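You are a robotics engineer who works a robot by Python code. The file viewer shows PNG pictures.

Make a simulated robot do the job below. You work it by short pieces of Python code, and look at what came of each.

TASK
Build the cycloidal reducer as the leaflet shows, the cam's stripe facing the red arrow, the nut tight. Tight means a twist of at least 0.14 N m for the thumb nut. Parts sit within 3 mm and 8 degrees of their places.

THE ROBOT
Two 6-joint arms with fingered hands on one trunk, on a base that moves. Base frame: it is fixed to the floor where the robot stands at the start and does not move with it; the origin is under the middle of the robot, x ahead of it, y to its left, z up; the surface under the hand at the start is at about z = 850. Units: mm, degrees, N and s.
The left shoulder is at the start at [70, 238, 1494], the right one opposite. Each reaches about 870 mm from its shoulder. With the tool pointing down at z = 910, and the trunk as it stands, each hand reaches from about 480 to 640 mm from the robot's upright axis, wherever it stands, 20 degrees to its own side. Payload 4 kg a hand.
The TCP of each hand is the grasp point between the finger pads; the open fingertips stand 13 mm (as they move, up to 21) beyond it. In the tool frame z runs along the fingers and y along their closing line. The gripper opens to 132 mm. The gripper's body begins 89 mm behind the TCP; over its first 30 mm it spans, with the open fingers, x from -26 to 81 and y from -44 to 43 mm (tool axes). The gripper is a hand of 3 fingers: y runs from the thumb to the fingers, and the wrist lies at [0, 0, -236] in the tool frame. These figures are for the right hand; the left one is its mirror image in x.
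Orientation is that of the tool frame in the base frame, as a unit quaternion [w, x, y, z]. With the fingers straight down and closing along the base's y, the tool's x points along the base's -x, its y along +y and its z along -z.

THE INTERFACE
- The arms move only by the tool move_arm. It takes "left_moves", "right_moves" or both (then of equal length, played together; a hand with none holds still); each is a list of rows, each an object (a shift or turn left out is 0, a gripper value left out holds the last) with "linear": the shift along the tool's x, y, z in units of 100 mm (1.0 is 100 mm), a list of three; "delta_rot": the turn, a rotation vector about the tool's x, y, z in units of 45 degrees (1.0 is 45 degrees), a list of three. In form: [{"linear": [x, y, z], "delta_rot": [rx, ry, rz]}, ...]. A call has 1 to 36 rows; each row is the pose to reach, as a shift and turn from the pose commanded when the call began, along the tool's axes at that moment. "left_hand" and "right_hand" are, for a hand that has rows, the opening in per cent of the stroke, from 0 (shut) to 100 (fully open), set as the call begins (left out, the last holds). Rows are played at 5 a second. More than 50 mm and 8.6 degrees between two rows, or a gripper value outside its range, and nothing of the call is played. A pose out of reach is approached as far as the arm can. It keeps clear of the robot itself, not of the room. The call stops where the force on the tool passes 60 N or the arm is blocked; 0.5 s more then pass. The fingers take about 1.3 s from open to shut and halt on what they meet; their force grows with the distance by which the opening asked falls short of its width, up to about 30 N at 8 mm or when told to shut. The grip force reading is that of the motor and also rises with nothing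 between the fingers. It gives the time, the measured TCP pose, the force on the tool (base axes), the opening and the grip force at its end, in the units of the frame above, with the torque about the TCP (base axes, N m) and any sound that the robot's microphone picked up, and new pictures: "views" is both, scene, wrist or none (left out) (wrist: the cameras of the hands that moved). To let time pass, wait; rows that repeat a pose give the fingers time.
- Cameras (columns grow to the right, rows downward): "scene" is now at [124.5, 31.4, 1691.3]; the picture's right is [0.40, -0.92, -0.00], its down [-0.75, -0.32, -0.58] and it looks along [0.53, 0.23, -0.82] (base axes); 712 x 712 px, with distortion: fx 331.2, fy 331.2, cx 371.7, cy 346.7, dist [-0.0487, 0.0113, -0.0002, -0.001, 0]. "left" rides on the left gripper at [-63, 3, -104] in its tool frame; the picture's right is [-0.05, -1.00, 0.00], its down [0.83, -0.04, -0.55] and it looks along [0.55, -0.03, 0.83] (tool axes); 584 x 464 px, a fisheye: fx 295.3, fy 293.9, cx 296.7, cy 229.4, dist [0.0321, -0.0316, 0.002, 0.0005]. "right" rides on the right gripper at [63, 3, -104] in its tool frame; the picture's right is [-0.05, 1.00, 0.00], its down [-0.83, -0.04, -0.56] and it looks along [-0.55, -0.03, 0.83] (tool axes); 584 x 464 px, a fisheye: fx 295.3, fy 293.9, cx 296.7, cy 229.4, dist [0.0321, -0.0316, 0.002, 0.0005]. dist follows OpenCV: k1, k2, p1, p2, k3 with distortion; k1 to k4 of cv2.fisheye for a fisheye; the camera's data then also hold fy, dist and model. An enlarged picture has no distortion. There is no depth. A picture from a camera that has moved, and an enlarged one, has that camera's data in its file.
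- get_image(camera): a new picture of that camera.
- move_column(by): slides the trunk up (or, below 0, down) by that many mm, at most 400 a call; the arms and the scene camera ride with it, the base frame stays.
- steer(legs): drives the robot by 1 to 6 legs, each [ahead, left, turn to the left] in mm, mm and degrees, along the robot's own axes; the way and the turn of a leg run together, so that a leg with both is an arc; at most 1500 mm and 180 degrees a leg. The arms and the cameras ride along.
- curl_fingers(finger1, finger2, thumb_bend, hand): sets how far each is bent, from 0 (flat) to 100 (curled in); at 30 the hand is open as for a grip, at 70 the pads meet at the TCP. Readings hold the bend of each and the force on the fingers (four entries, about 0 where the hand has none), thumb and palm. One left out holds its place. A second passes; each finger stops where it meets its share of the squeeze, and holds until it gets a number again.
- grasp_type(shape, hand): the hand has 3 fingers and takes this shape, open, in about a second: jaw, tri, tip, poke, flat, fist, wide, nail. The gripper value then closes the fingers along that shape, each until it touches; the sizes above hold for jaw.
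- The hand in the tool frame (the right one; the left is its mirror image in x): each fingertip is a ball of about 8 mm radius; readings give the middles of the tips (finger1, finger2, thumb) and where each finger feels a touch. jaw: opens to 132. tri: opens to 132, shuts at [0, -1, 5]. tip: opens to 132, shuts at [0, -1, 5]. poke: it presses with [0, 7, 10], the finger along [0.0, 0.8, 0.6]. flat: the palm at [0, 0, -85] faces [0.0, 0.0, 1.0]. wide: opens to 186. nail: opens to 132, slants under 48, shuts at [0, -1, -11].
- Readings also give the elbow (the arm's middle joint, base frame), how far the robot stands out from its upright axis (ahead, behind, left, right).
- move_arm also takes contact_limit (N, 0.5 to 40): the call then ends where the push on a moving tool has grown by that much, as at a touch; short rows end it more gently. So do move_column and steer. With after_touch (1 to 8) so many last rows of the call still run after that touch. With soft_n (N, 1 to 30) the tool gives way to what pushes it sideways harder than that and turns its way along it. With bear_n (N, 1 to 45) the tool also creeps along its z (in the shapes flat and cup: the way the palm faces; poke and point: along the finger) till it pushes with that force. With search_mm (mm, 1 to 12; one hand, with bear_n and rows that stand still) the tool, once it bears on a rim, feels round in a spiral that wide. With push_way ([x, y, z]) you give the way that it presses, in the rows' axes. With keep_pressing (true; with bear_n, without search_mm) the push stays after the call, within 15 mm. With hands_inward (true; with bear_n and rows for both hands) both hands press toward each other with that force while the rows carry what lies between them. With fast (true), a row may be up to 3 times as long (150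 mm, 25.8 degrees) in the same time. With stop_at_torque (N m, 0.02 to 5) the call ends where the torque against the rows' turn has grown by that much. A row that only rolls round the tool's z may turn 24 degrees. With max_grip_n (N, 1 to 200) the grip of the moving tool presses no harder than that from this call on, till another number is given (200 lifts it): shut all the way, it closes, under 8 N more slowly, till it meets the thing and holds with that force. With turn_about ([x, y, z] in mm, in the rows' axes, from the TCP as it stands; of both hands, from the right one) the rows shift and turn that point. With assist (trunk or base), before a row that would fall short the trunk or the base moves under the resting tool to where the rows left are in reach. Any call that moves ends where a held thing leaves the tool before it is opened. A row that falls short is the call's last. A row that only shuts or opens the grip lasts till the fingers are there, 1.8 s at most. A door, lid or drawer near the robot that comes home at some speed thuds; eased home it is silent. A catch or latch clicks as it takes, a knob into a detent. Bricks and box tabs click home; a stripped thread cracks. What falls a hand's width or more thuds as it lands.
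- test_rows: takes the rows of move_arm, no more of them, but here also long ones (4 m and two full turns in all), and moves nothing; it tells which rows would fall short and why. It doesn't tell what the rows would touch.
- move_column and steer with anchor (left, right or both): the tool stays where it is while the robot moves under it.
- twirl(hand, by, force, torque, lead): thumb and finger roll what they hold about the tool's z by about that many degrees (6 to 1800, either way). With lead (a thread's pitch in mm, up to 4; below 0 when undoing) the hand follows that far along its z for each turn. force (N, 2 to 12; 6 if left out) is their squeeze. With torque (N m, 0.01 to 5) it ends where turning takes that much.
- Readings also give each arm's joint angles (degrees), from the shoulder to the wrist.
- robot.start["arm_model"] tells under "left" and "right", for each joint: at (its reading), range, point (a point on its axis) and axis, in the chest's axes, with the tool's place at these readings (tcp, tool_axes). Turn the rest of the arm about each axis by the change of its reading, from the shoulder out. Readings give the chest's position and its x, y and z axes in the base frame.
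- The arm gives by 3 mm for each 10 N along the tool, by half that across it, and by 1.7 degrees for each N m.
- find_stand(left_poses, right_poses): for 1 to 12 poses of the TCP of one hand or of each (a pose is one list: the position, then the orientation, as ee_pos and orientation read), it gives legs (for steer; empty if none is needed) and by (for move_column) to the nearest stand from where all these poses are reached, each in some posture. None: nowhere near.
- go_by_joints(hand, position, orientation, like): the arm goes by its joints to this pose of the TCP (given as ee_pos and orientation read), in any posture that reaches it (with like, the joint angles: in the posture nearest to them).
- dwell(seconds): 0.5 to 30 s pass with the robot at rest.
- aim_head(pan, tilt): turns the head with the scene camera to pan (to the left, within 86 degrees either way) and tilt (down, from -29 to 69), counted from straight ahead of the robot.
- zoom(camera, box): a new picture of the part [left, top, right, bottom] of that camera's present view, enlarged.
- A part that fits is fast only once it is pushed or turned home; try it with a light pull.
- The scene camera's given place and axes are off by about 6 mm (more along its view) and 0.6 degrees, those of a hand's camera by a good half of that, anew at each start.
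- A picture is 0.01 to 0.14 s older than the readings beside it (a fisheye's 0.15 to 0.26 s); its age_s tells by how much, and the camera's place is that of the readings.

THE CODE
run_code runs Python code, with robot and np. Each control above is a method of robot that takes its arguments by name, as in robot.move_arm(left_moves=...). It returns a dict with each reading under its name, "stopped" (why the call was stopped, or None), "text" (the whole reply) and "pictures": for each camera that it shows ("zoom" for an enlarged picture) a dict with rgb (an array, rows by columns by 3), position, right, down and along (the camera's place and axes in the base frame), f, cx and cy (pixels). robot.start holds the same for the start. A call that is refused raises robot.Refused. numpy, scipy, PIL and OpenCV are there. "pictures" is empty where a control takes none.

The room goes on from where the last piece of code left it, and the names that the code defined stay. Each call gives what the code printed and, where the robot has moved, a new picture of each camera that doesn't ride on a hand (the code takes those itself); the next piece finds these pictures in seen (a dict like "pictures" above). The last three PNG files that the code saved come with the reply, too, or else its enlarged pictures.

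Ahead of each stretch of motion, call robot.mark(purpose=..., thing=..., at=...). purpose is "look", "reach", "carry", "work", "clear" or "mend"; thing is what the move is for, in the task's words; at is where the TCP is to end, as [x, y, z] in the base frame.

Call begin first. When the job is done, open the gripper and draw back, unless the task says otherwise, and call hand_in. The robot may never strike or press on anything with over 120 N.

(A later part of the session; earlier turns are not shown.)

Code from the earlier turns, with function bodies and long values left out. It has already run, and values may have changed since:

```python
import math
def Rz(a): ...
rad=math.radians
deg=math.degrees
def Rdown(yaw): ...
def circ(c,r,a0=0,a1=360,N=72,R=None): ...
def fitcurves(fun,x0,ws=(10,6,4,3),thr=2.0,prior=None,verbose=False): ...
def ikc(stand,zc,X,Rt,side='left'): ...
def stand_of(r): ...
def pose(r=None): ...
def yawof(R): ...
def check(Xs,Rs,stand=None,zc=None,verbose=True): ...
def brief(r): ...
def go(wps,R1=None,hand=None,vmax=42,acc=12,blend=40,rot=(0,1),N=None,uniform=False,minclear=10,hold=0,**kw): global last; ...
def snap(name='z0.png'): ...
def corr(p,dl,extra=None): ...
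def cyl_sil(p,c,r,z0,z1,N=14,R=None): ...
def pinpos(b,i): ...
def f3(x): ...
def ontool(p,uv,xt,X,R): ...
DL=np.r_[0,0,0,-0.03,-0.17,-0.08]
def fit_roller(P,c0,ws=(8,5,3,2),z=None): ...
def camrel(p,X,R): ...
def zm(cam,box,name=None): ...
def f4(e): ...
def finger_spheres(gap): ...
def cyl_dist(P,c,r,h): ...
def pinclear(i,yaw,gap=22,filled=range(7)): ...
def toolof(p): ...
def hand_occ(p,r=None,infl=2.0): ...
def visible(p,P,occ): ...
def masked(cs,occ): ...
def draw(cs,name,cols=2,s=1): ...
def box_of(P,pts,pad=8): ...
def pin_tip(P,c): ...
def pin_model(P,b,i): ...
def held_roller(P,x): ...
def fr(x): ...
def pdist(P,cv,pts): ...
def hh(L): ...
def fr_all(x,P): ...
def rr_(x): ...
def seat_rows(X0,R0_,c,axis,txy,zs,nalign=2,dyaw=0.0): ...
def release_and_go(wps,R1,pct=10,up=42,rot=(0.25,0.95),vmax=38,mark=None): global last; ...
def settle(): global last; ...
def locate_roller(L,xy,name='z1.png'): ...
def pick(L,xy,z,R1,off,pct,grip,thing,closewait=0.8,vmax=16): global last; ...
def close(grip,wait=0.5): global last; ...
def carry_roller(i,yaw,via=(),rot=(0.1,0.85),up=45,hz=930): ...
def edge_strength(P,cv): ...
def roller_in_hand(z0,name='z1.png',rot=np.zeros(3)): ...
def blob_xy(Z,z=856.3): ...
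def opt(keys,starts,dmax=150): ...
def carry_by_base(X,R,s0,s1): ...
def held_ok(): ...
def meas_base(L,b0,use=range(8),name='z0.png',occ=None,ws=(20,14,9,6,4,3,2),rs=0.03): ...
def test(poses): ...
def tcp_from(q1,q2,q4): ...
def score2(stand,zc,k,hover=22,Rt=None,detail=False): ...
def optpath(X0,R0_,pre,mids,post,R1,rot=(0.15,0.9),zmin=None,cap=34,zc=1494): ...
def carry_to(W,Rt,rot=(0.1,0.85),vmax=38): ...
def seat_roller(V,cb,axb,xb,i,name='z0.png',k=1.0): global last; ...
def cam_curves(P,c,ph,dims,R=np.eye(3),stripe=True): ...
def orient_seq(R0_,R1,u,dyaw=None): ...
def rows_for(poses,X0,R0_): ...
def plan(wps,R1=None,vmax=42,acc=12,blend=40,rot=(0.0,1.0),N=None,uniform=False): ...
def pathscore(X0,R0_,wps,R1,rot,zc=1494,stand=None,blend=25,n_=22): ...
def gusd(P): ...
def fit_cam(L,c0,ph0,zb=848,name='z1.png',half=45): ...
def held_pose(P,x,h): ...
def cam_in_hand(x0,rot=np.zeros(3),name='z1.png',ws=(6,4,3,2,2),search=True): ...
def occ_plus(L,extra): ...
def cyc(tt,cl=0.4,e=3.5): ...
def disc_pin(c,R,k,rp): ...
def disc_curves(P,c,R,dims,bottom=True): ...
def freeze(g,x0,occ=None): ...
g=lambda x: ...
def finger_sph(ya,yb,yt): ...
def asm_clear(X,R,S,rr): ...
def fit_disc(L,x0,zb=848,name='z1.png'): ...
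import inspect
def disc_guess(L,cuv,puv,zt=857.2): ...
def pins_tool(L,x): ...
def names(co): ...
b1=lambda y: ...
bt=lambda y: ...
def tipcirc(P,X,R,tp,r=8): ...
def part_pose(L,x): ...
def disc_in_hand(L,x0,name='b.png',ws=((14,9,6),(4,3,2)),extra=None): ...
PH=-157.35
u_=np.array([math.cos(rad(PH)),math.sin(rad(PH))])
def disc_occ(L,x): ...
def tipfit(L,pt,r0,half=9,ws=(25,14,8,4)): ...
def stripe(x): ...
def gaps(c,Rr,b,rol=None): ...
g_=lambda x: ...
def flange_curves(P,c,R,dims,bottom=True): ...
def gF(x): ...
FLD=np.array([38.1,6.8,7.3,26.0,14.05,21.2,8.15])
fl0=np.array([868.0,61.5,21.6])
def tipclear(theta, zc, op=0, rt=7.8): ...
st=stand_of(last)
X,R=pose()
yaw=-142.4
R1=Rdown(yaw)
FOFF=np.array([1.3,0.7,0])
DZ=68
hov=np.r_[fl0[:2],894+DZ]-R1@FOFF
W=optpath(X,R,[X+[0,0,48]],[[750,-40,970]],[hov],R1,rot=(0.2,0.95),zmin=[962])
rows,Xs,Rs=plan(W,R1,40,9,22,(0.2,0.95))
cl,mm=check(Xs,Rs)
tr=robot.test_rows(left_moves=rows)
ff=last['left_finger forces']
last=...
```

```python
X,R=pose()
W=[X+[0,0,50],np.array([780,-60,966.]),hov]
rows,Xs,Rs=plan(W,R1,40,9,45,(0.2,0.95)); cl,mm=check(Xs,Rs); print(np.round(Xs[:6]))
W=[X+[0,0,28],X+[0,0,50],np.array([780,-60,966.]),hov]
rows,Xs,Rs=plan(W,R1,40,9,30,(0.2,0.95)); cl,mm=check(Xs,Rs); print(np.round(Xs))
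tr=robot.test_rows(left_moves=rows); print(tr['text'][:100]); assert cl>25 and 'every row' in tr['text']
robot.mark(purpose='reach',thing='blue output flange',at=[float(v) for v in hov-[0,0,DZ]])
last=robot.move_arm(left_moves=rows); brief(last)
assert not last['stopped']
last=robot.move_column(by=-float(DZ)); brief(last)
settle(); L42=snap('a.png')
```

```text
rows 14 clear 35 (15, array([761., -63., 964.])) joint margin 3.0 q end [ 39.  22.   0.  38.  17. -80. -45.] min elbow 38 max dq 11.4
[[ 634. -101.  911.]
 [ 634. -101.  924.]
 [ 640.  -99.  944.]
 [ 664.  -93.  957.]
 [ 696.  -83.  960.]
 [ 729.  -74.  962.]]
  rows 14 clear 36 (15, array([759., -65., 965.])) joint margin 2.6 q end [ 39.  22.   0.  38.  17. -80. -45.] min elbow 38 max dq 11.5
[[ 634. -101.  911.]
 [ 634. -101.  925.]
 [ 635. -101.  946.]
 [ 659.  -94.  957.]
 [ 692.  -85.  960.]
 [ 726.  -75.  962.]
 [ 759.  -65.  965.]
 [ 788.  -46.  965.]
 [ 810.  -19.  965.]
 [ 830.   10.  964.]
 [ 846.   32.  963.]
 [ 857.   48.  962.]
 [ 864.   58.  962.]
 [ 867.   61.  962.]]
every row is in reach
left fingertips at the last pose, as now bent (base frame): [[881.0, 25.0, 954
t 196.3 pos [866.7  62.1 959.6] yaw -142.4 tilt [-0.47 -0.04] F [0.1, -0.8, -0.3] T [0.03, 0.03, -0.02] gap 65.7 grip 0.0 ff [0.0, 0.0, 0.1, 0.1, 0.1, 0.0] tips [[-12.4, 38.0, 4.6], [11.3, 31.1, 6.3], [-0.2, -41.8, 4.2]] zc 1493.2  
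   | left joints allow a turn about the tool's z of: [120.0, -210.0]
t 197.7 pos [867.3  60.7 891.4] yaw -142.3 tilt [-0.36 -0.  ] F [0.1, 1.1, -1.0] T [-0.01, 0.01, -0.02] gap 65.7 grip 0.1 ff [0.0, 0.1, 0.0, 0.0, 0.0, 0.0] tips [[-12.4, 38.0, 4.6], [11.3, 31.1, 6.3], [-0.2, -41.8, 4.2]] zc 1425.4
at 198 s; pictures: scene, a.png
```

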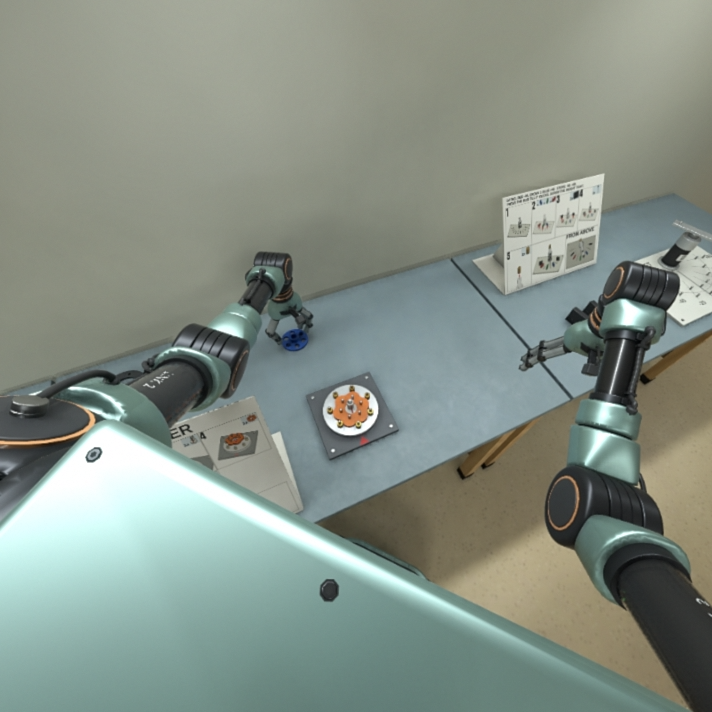

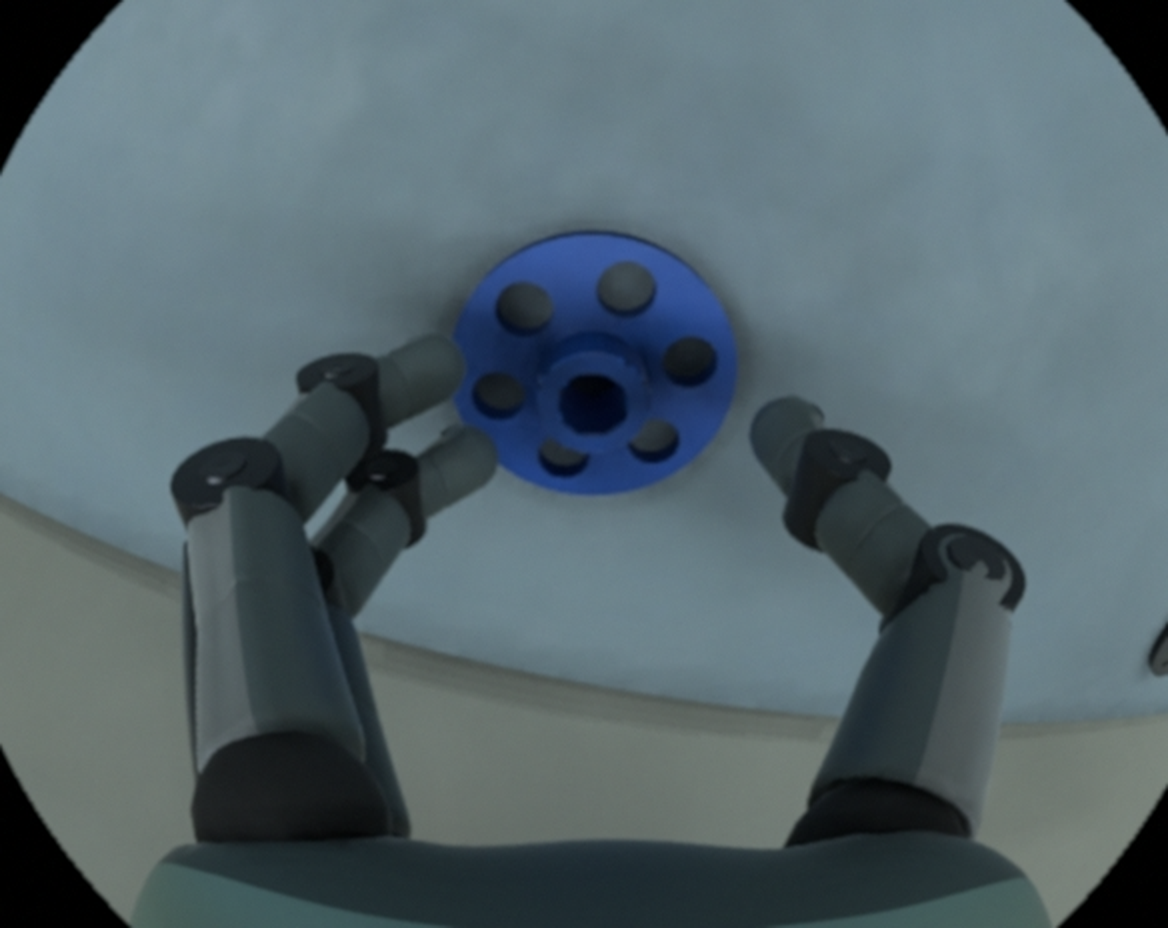

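```python
def fit_flange(L,x0,zb,name='b.png',freedims=False):
    P0=corr(L,DL); Z=zm('left',box_of(P0,circ([x0[0],x0[1],zb+5],42),6)); P=corr(Z,DL); occ=hand_occ(L,infl=1)
    if freedims:
        g=lambda x:flange_curves(P,[x[0],x[1],x[3]],Rz(rad(x[2])),x[4:11]); x=np.r_[x0[:3],zb,FLD]; pr=lambda x:np.r_[[(x[7]-26)*100]*3,(x[5]-6.8)*5,(x[9]-21.2)*3]
    else:
        g=lambda x:flange_curves(P,[x[0],x[1],x[3]],Rz(rad(x[2])),FLD); x=np.r_[x0[:3],zb]; pr=lambda x:[(x[3]-zb)/0.5]
    for ws in ((22,14,8),(5,3,2)):
        f=freeze(g,x,occ); x,q=fitcurves(f,x,ws=ws,thr=0.6,prior=pr)
    draw(f(x),name,1,2); print('flange',x,q); return x
xf=fit_flange(L42,fl0,848)
xf2=fit_flange(L42,xf,xf[3],freedims=True)
Xc,Rc=toolof(L42); print(Xc,yawof(Rc))
S42=zm('scene',[315,370,390,445],'a.png')
```

```text
flange [870.8   63.28  21.89 849.48] (0.65, 414)
flange [871.28  63.64  21.88 848.27  38.49   6.79   7.4   26.    14.36  21.22   8.26] (0.16, 416)
[866.93  61.04 891.84] -142.38596373786493
at 198 s; pictures: b.png, a.png
```

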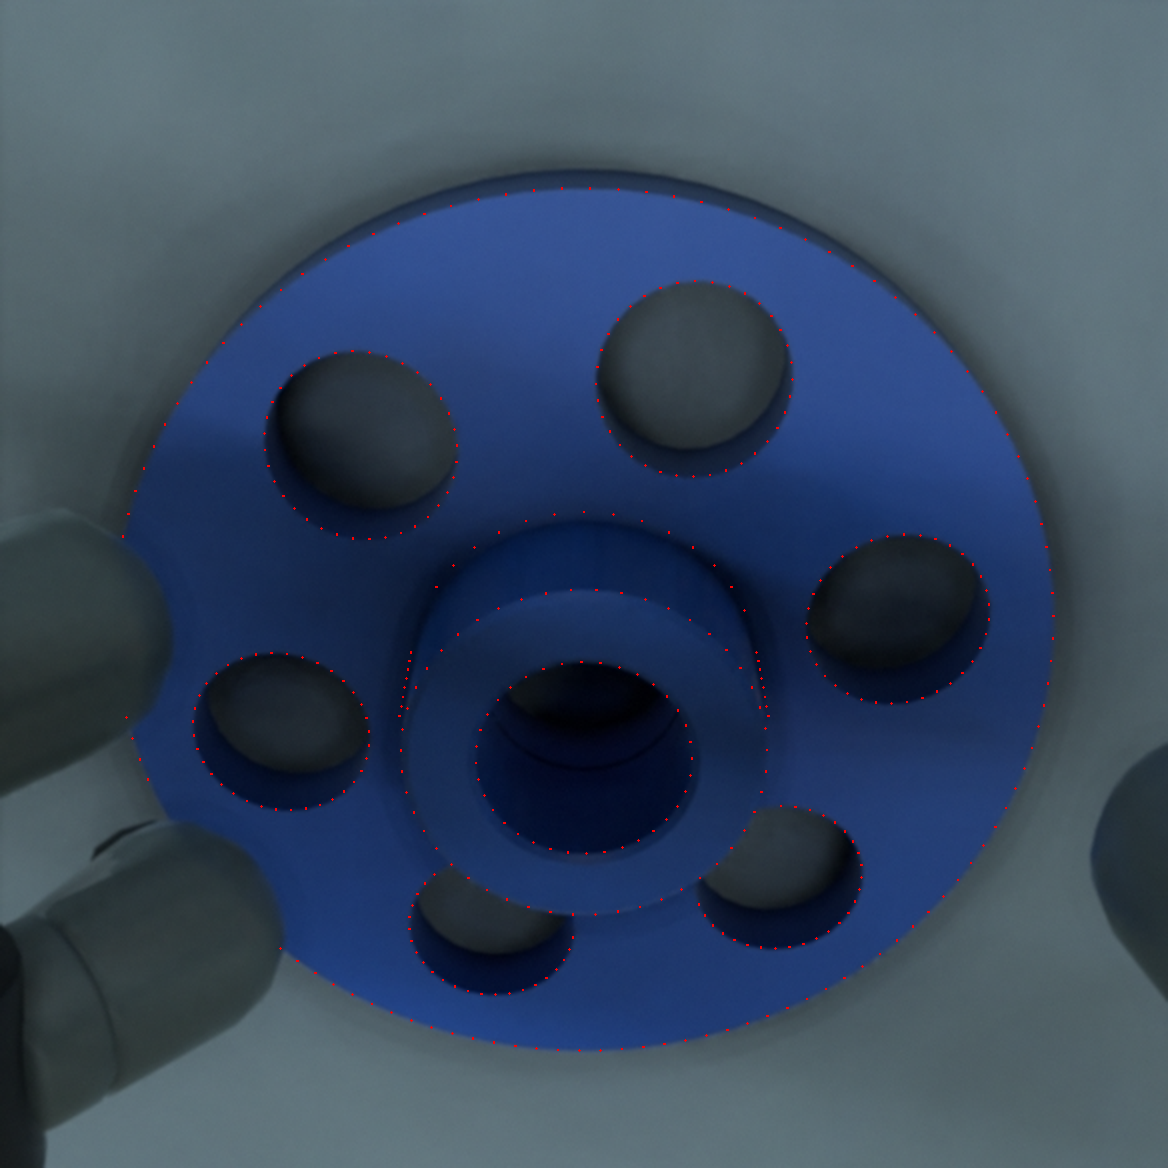

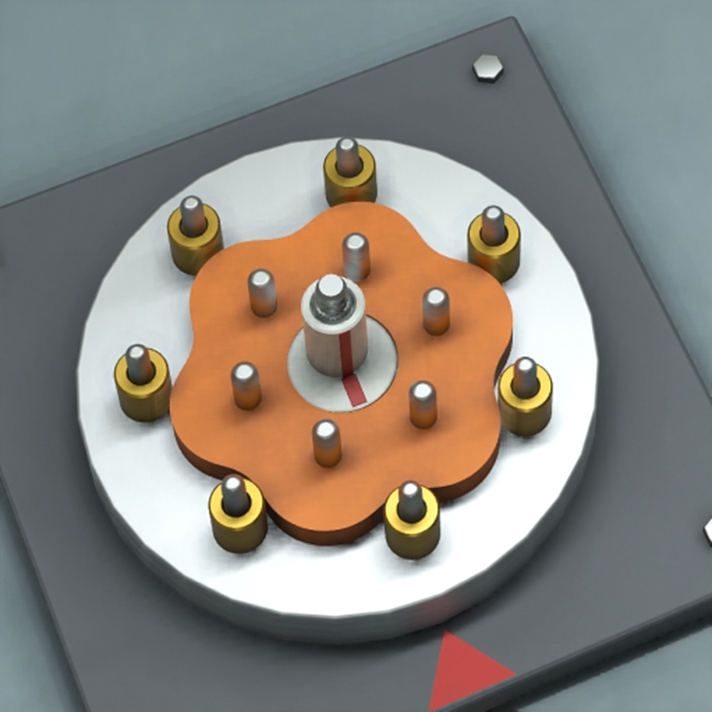

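```python
FLD=np.array([38.49,6.8,7.4,26.0,14.05,21.2,8.26])
src=inspect.getsource(flange_curves).replace('rhub-0.4','rhub-0.08'); exec(src)
yaw=xf2[2]-(52.65+171.35)+60; print(yaw); R1=Rdown(yaw)
Xc,Rc=toolof(L42); Xr,Rr=pose(); tgt=np.r_[xf2[:2],873.5]-R1@FOFF; t2=tgt+(Xr-Xc); print(tgt,t2)
rows,Xs,Rs=plan([t2+[0,0,10],t2],R1,9,4,8,(0,0.6)); check(Xs,Rs); print(robot.test_rows(left_moves=rows)['text'][:200])
robot.mark(purpose='reach',thing='blue output flange',at=[float(v) for v in tgt])
go([t2+[0,0,10],t2],R1,hand=28,vmax=9,acc=4,blend=8,rot=(0,0.6))
L43=snap(None); xf3=fit_flange(L43,xf2,xf2[3]); Xc,Rc=toolof(L43); print(Rc.T@(np.r_[xf3[:2],xf3[3]]-Xc), xf3[2]-yawof(Rc))
```

```text
-142.1218722032042
[869.82  63.39 873.5 ] [869.9   63.55 872.96]
  rows 5 clear 48 (17, array([868.,  62., 889.])) joint margin 24.7 q end [ 43.  21.   0.  27.  16. -73. -47.] min elbow 27 max dq 3.1
every row is in reach
left fingertips at the last pose, as now bent (base frame): [[884.0, 26.0, 868.0], [899.0, 46.0, 867.0], [845.0, 97.0, 869.0]]
  rows 5 clear 48 (17, array([868.,  62., 889.])) joint margin 24.7 q end [ 43.  21.   0.  27.  16. -73. -47.] min elbow 27 max dq 3.1
t 199.4 pos [871.2  63.3 872.2] yaw -142.3 tilt [-0.07 -0.15] F [-0.3, 0.3, -0.2] T [0.02, 0.02, 0.02] gap 37.2 grip 0.1 ff [0.0, 0.1, 0.1, 0.1, 0.0, 0.0] tips [[-12.1, 26.0, 4.8], [12.2, 26.3, 4.8], [-0.1, -27.6, 4.1]] zc 1425.4  
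   | left joints allow a turn about the tool's z of: [120.0, -220.0]
flange [873.23  64.49  21.89 847.69] (0.17, 348)
[ 0.82  0.95 25.35] 164.3111239105539
at 199 s; pictures: scene, b.png
```

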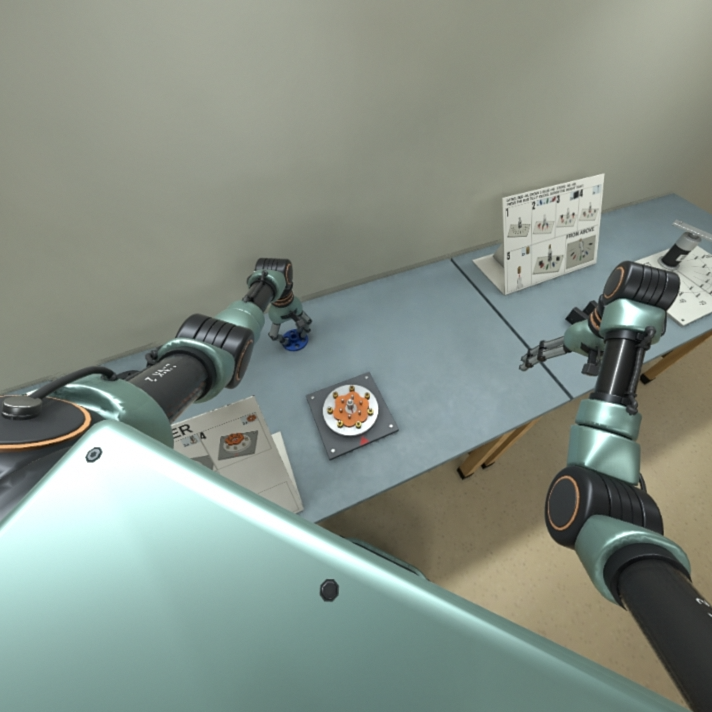

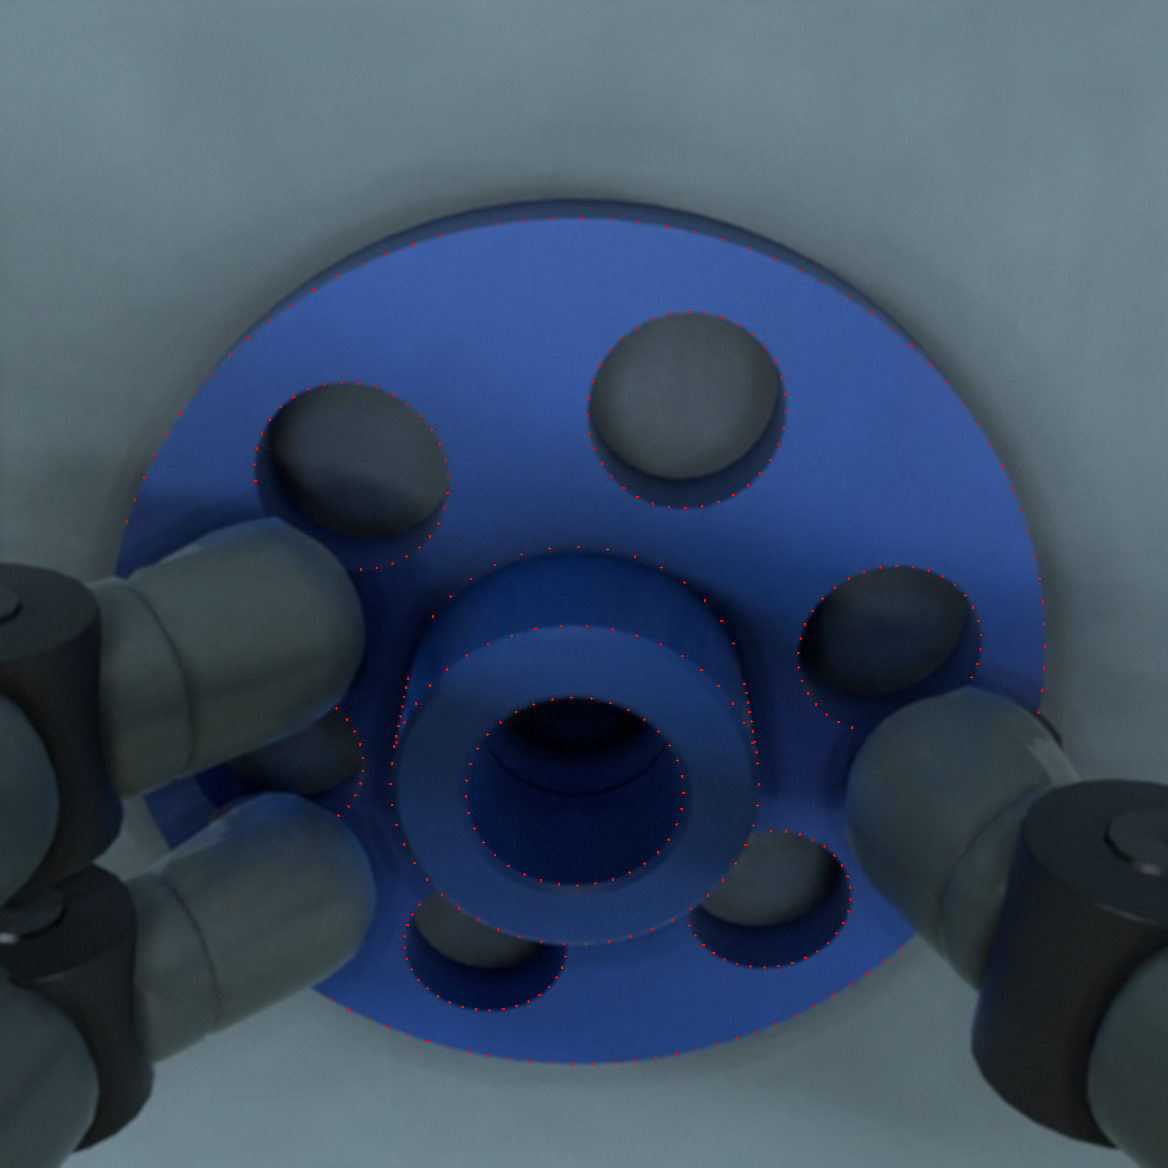

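```python
close(7,0.6)
def flange_in_hand(L,x0,name='b.png',ws=((14,9,6),(4,3,2)),extra=None):
    c,Rr=part_pose(L,x0); P0=corr(L,DL); Z=zm('left',box_of(P0,circ(c+[0,0,8],42),6)); P=corr(Z,DL); occ=hand_occ(L,infl=1) if extra is None else occ_plus(L,extra)
    g=lambda x:flange_curves(P,*part_pose(L,x),FLD); x=np.array(x0,float)
    for w_ in ws:
        f=freeze(g,x,occ); x,q=fitcurves(f,x,ws=w_,thr=0.6)
    draw(f(x),name,1,2); c,Rr=part_pose(L,x); print('flange in hand',x,q,'| centre',c,'holes %.2f'%(deg(math.atan2(Rr[1,0],Rr[0,0]))%60),'axis tilt',np.degrees(Rr[:2,2])); return x
L44=snap(None); xg=flange_in_hand(L44,[0.82,0.95,25.35,164.3,0,0])
```

```text
t 200.7 pos [871.   63.3 872.1] yaw -142.3 tilt [-0.07 -0.15] F [-0.3, -0.6, 0.1] T [-0.03, 0.0, 0.03] gap 20.3 grip 4.9 ff [3.2, 1.3, 0.1, 0.0, 4.6, 0.1] tips [[-12.2, 19.4, 5.2], [11.8, 18.4, 4.8], [0.2, -19.7, 4.3]] zc 1425.4  
   | left_mean force: [-0.02, -0.11, 0.08]
   | left_touch: [[-9.3, 12.8, 5.1], [6.7, 13.5, 4.7], [-1.0, -12.8, 3.9]]
   | right_mean force: [-0.14, 0.26, -0.11]
   | left joints allow a turn about the tool's z of: [120.0, -220.0]
t 201.3 pos [871.   63.3 872. ] yaw -142.3 tilt [-0.07 -0.15] F [0.2, 0.4, 0.3] T [-0.03, 0.01, 0.02] gap 20.1 grip 5.8 ff [3.5, 1.5, 0.0, 0.0, 4.8, 0.0] tips [[-12.2, 19.4, 5.2], [11.8, 18.4, 4.8], [0.2, -19.7, 4.3]] zc 1425.4  
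   | left_mean force: [0.12, 0.04, 0.0]
   | left_touch: [[-9.3, 13.9, 5.1], [6.4, 13.3, 5.0], [-1.3, -12.6, 4.3]]
   | right_mean force: [0.06, 0.05, -0.02]
flange in hand [  0.8    0.42  24.31 163.5    0.32   0.11] (0.17, 286) | centre [872.59  64.75 848.51] holes 21.09 axis tilt [ 0.04 -0.13]
at 201 s; pictures: scene, b.png
```

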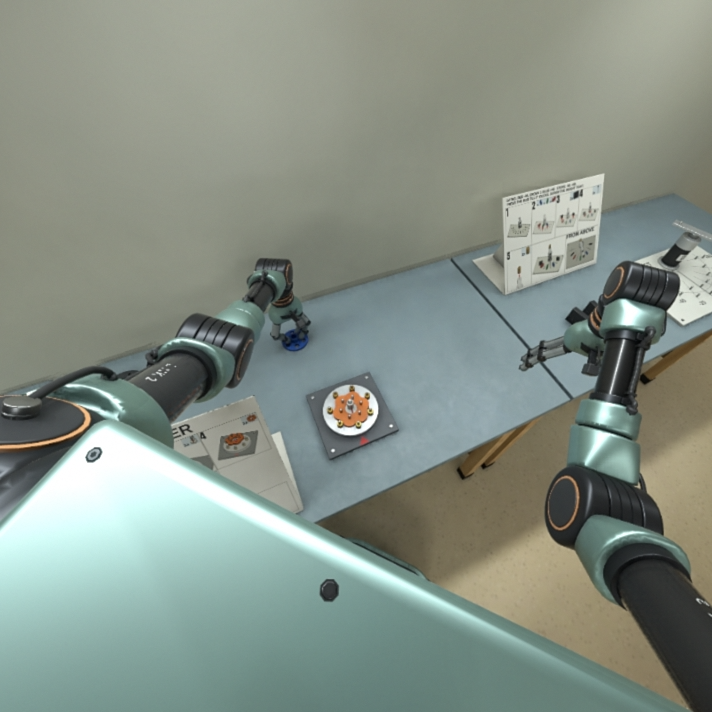

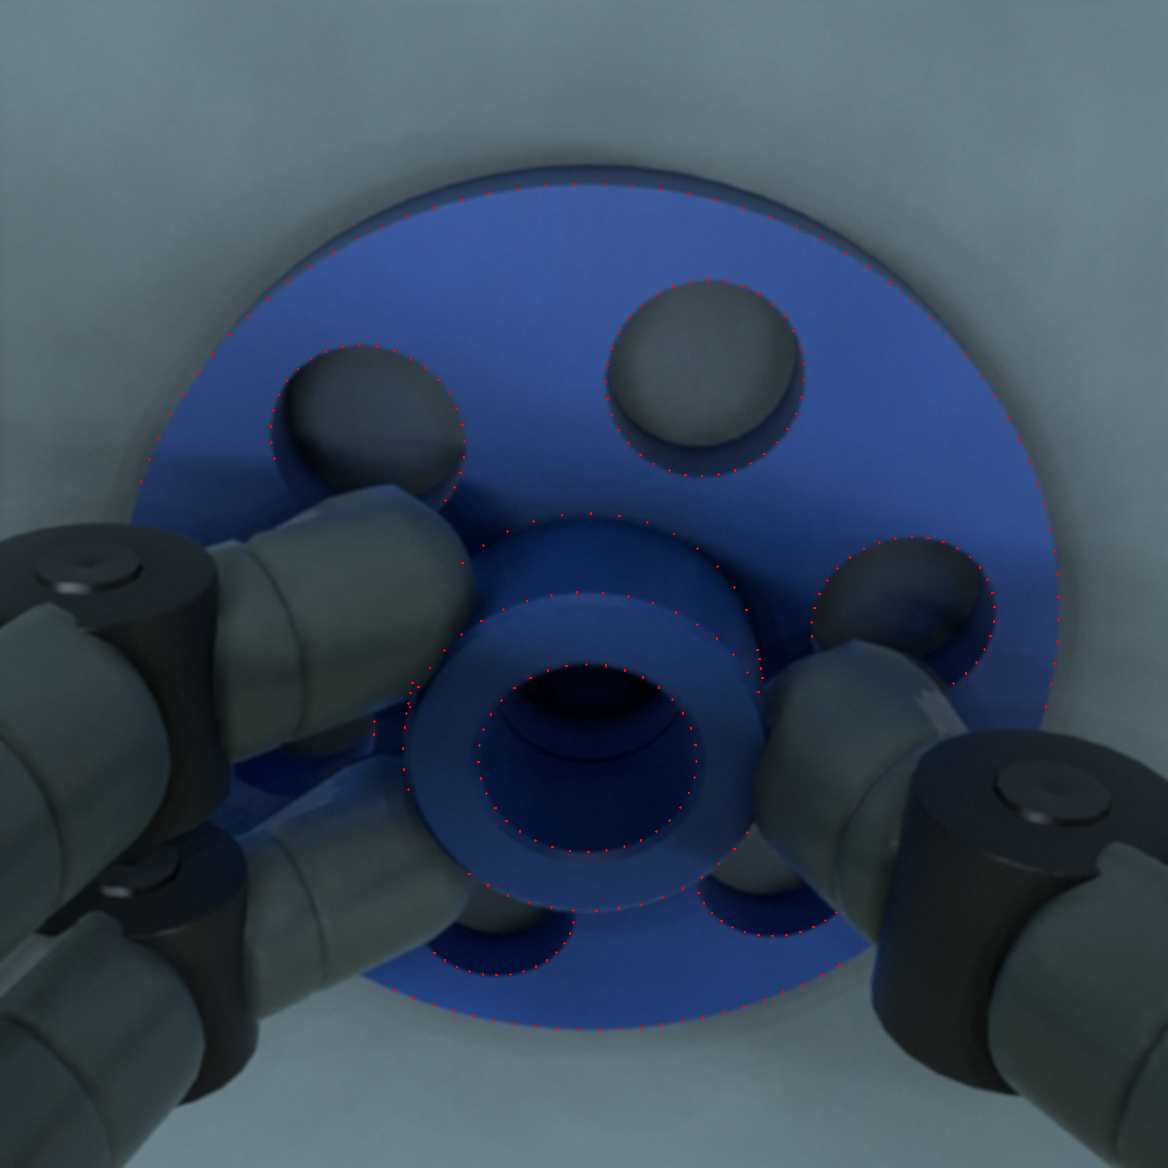

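```python
yaw=52.5-xg[3]-60; R1=Rdown(yaw); bc=np.array([641.5,-104.2])
tgt=np.r_[bc,929.5]-R1@xg[:3]; print(yaw,tgt)
robot.mark(purpose='carry',thing='blue output flange',at=[float(v) for v in tgt])
last=robot.move_column(by=float(DZ)); brief(last); assert held_ok()
X,R=pose()
W=[np.array([785,-55,962.]),tgt+[22,4,4],tgt]
rows,Xs,Rs=plan(W,R1,36,8,40,(0.1,0.85)); cl,mm=check(Xs,Rs); print(np.round(Xs))
tr=robot.test_rows(left_moves=rows); print(tr['text'][:100]); assert cl>25 and 'every row' in tr['text']
last=robot.move_arm(left_moves=rows); brief(last); settle(); brief(last)
L45=snap('a.png'); xg=flange_in_hand(L45,xg)
```

```text
-170.99809110729578 [ 640.64 -103.91  953.81]
t 202.7 pos [871.2  62.2 939.9] yaw -142.4 tilt [-0.07 -0.15] F [0.4, 0.1, -0.4] T [-0.03, 0.03, -0.01] gap 20.1 grip 7.6 ff [4.3, 2.9, 0.0, 0.1, 6.9, 0.1] tips [[-12.2, 19.4, 5.2], [11.8, 18.4, 4.8], [-0.2, -18.0, 4.3]] zc 1490.8  
   | left_touch: [[-9.6, 12.9, 5.3], [7.5, 12.8, 4.8], [-0.9, -11.6, 3.9]]
  rows 13 clear 31 (15, array([762., -62., 961.])) joint margin 4.9 q end [  3.  -4.   0.  96.  -4. -98. -57.] min elbow 30 max dq 8.0
[[ 868.   58.  941.]
 [ 861.   48.  943.]
 [ 849.   31.  946.]
 [ 832.    9.  950.]
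 [ 812.  -18.  955.]
 [ 790.  -43.  959.]
 [ 762.  -62.  961.]
 [ 730.  -75.  960.]
 [ 698.  -87.  959.]
 [ 673.  -96.  958.]
 [ 655. -101.  956.]
 [ 644. -103.  954.]
 [ 641. -104.  954.]]
every row is in reach
left fingertips at the last pose, as now bent (base frame): [[632.0, -124.0, 9
t 206.4 pos [ 640.4 -103.   951.9] yaw -170.8 tilt [ 0.47 -0.08] F [0.2, -0.1, 0.3] T [-0.03, -0.01, 0.0] gap 19.6 grip 7.3 ff [4.5, 2.0, 0.0, 0.1, 6.2, 0.1] tips [[-12.7, 18.1, 4.6], [11.8, 18.4, 4.8], [-0.4, -18.9, 3.8]] zc 1492.6  
   | left_touch: [[-8.7, 13.2, 5.0], [7.0, 13.7, 4.9], [-0.5, -12.3, 4.5]]
   | left joints allow a turn about the tool's z of: [110.0, -220.0]
t 207.0 pos [ 640.1 -103.1  952. ] yaw -170.8 tilt [ 0.47 -0.08] F [0.5, 0.1, -0.9] T [0.03, -0.01, -0.03] gap 19.6 grip 6.8 ff [4.5, 2.1, 0.1, 0.0, 6.2, 0.0] tips [[-12.7, 18.1, 4.6], [11.8, 18.4, 4.8], [-0.4, -18.9, 3.8]] zc 1492.6  
   | left_mean force: [0.12, -0.2, -0.94]
   | left_touch: [[-8.9, 12.8, 5.1], [7.7, 12.9, 4.7], [-0.8, -11.4, 3.9]]
   | right_mean force: [-0.01, 0.12, -0.14]
flange in hand [  1.33   0.38  24.63 163.29   0.41   1.79] (0.32, 277) | centre [ 643.26 -102.07  929.34] holes 52.40 axis tilt [-2.22 -0.65]
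at 207 s; pictures: scene, a.png, b.png
```

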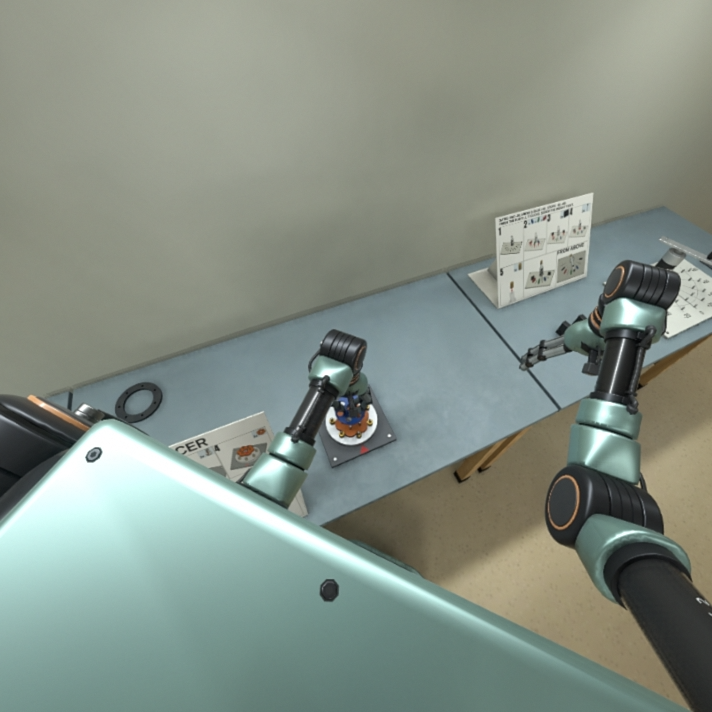

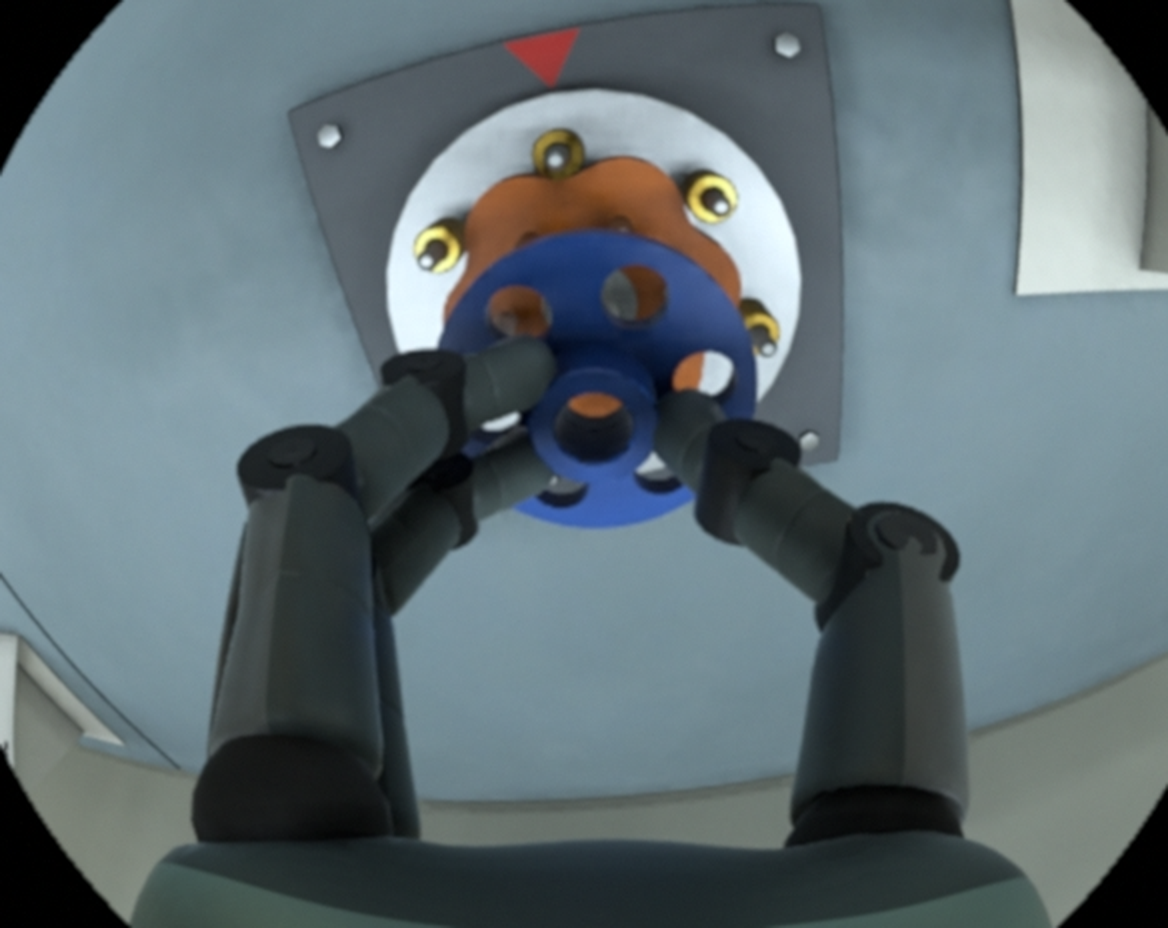

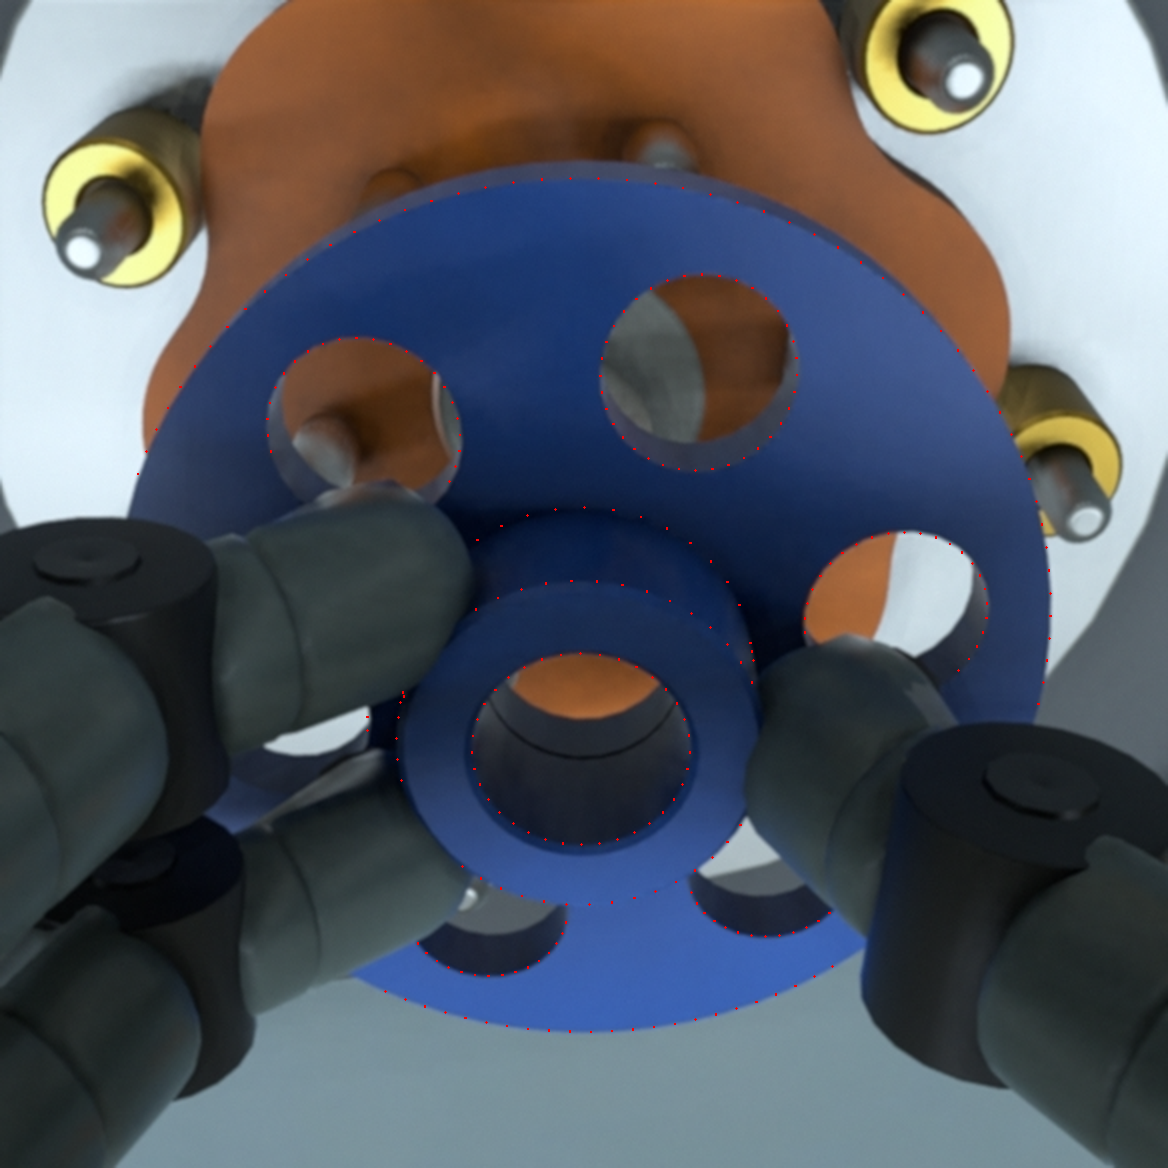

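```python
def flange_occ(L,x):
    c,Rr=part_pose(L,x); ex=[]
    for z_ in (2,5): ex+=[(c+Rr@np.array([36.3*math.cos(a_),36.3*math.sin(a_),z_]),3.0) for a_ in np.linspace(0,2*np.pi,72,endpoint=False)]
    for r_,N_,s_ in ((30,30,5),(21,20,6),(10,10,7)): ex+=[(c+Rr@np.array([r_*math.cos(a_),r_*math.sin(a_),3.4]),s_) for a_ in np.linspace(0,2*np.pi,N_,endpoint=False)]
    return ex
def seated_disc_occ(b):
    c=np.r_[b[:2]+3.5*u_,b[2]]; Rr=Rz(rad(22.5)); pr,nr=cyc(np.linspace(0,2*np.pi,90,endpoint=False),0.43); ex=[]
    for z_ in (2.5,8): ex+=[(c+Rr@(p_-n_*2.2+[0,0,z_]),2.8) for p_,n_ in zip(pr,nr)]
    for r_,N_,s_ in ((33,24,5.2),(24,18,5.2)): ex+=[(c+Rr@np.array([r_*math.cos(a_),r_*math.sin(a_),5.0]),s_) for a_ in np.linspace(0,2*np.pi,N_,endpoint=False)]
    return ex
def base2(L,b0,use,extra,name='a.png',ws=((16,10,6),(4,3,2)),rollers=True):
    P0=corr(L,DL); Zs={}; oc={}
    for i in use:
        bx=box_of(P0,circ(pinpos(b0,i)+[0,0,20],9),2); cx_,cy_=(bx[0]+bx[2])/2,(bx[1]+bx[3])/2
        Zs[i]=corr(zm('left',[cx_-49,cy_-49,cx_+49,cy_+49]),DL)
    o1=occ_plus(L,extra); x=np.array(b0[:4],float)
    def g1(x,i):
        P=Zs[i]; c=pinpos(x,i); return [(P,l) for l in cyl_sil(P,c,2.95,18,25,8)]+[(P,circ(c+[0,0,28.13],1.4,N=14))]
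    def g2(x,i):
        P=Zs[i]; c=pinpos(x,i); return [(P,circ(c+[0,0,16.5],6.5,N=24))]
    for w_ in ws:
        fs=[freeze(lambda x,i=i:g1(x,i),x,o1) for i in use]
        if rollers: fs+=[freeze(lambda x,i=i:g2(x,i),x,occ_plus(L,extra+[(pinpos(x,i)+[0,0,z_],3.3) for z_ in np.arange(19,27,1.5)])) for i in use]
        f=lambda x:sum([f_(x) for f_ in fs],[])
        x,q=fitcurves(f,x,ws=w_,thr=1.0)
    if name: draw(f(x),name,len(use))
    print('base2',x,q); return x
ex=flange_occ(L45,xg)+seated_disc_occ(np.r_[bc,878])
b45=meas_base(L45,np.r_[bc,878,PH],use=[6,0,1,2],name='b.png',occ=occ_plus(L45,ex))
b45b=base2(L45,b45,[6,0,1,2],ex,ws=((6,4),(3,2)))
b45c=base2(L45,b45,[6,0,1,2],ex,ws=((6,4),(3,2)),rollers=False,name=None)
```

```text
base [ 640.83 -103.34  878.71 -157.44] rot [-0. -0. -0.] (0.57, 200) pins [6, 0, 1, 2]
base2 [ 640.8  -103.29  878.38 -157.44] (0.66, 194)
base2 [ 640.81 -103.29  878.32 -157.42] (0.51, 114)
at 207 s; pictures: b.png
```

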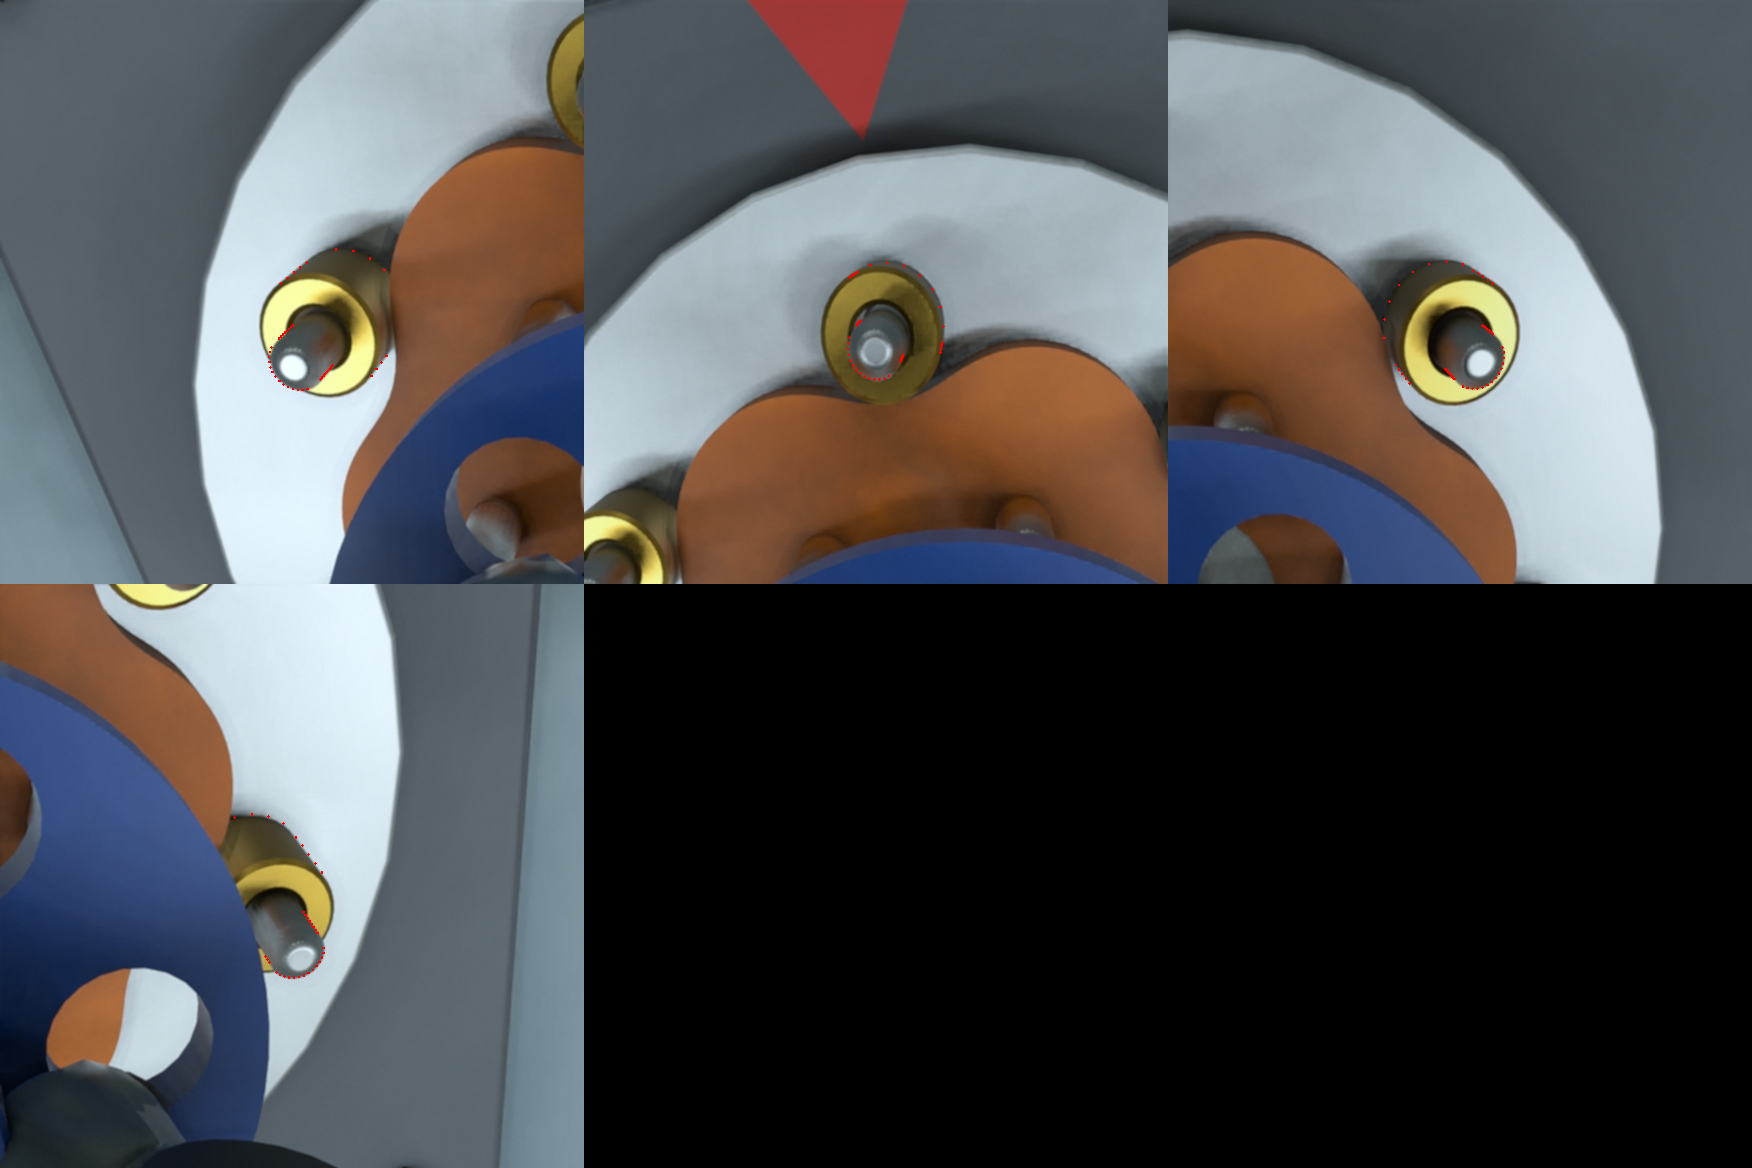

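```python
Xc,Rc=toolof(L45); c,Rr=part_pose(L45,xg); hv=deg(math.atan2(Rr[1,0],Rr[0,0]))%60
rows,poses=seat_rows(Xc,Rc,c,Rr[:,2],b45b[:2]+[0,-0.15],[928,925.5,921,918.5,917.2],nalign=2,dyaw=52.5-hv)
print(robot.test_rows(left_moves=rows)['text'][:100])
robot.mark(purpose='carry',thing='blue output flange',at=[float(v) for v in poses[-1][0]])
last=robot.move_arm(left_moves=rows,contact_limit=3); brief(last)
settle(); brief(last)
L46=snap(None); xg=flange_in_hand(L46,xg)
ex=flange_occ(L46,xg)+seated_disc_occ(b45b)
b46=base2(L46,b45b,[6,0,1,2],ex,name=None)
c,Rr=part_pose(L46,xg); print(c-b46[:3])
```

```text
every row is in reach
left fingertips at the last pose, as now bent (base frame): [[630.0, -124.0, 9
t 208.3 pos [ 639.3 -104.5  941.2] yaw -170.8 tilt [-2.04 -0.39] F [-0.3, -0.2, -0.1] T [0.01, 0.05, 0.0] gap 19.6 grip 6.9 ff [4.4, 2.1, 0.0, 0.1, 6.2, 0.0] tips [[-12.7, 18.1, 4.6], [11.8, 18.4, 4.8], [-0.4, -18.9, 3.8]] zc 1492.6  
   | left_touch: [[-9.6, 13.1, 5.3], [7.1, 13.7, 4.6], [-0.4, -11.6, 3.9]]
   | left joints allow a turn about the tool's z of: [110.0, -220.0]
t 208.8 pos [ 639.2 -104.4  941.2] yaw -170.8 tilt [-2.04 -0.39] F [-0.2, -0.2, 0.1] T [-0.02, 0.03, -0.01] gap 19.6 grip 7.2 ff [4.4, 2.1, 0.1, 0.1, 6.2, 0.1] tips [[-12.7, 18.1, 4.6], [11.8, 18.4, 4.8], [-0.4, -18.9, 3.8]] zc 1492.6  
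   | left_mean force: [0.03, 0.02, -0.66]
   | left_touch: [[-8.5, 12.9, 5.4], [7.3, 12.8, 5.5], [-0.2, -11.8, 4.1]]
   | right_mean force: [-0.13, -0.3, -0.05]
flange in hand [  1.33   0.39  24.55 163.29   0.43   1.86] (0.34, 277) | centre [ 640.01 -102.3   916.98] holes 52.59 axis tilt [ 0.28 -0.33]
base2 [ 640.35 -102.09  877.9  -157.27] (0.78, 200)
[-0.35 -0.21 39.08]
at 209 s; pictures: scene, b.png
```

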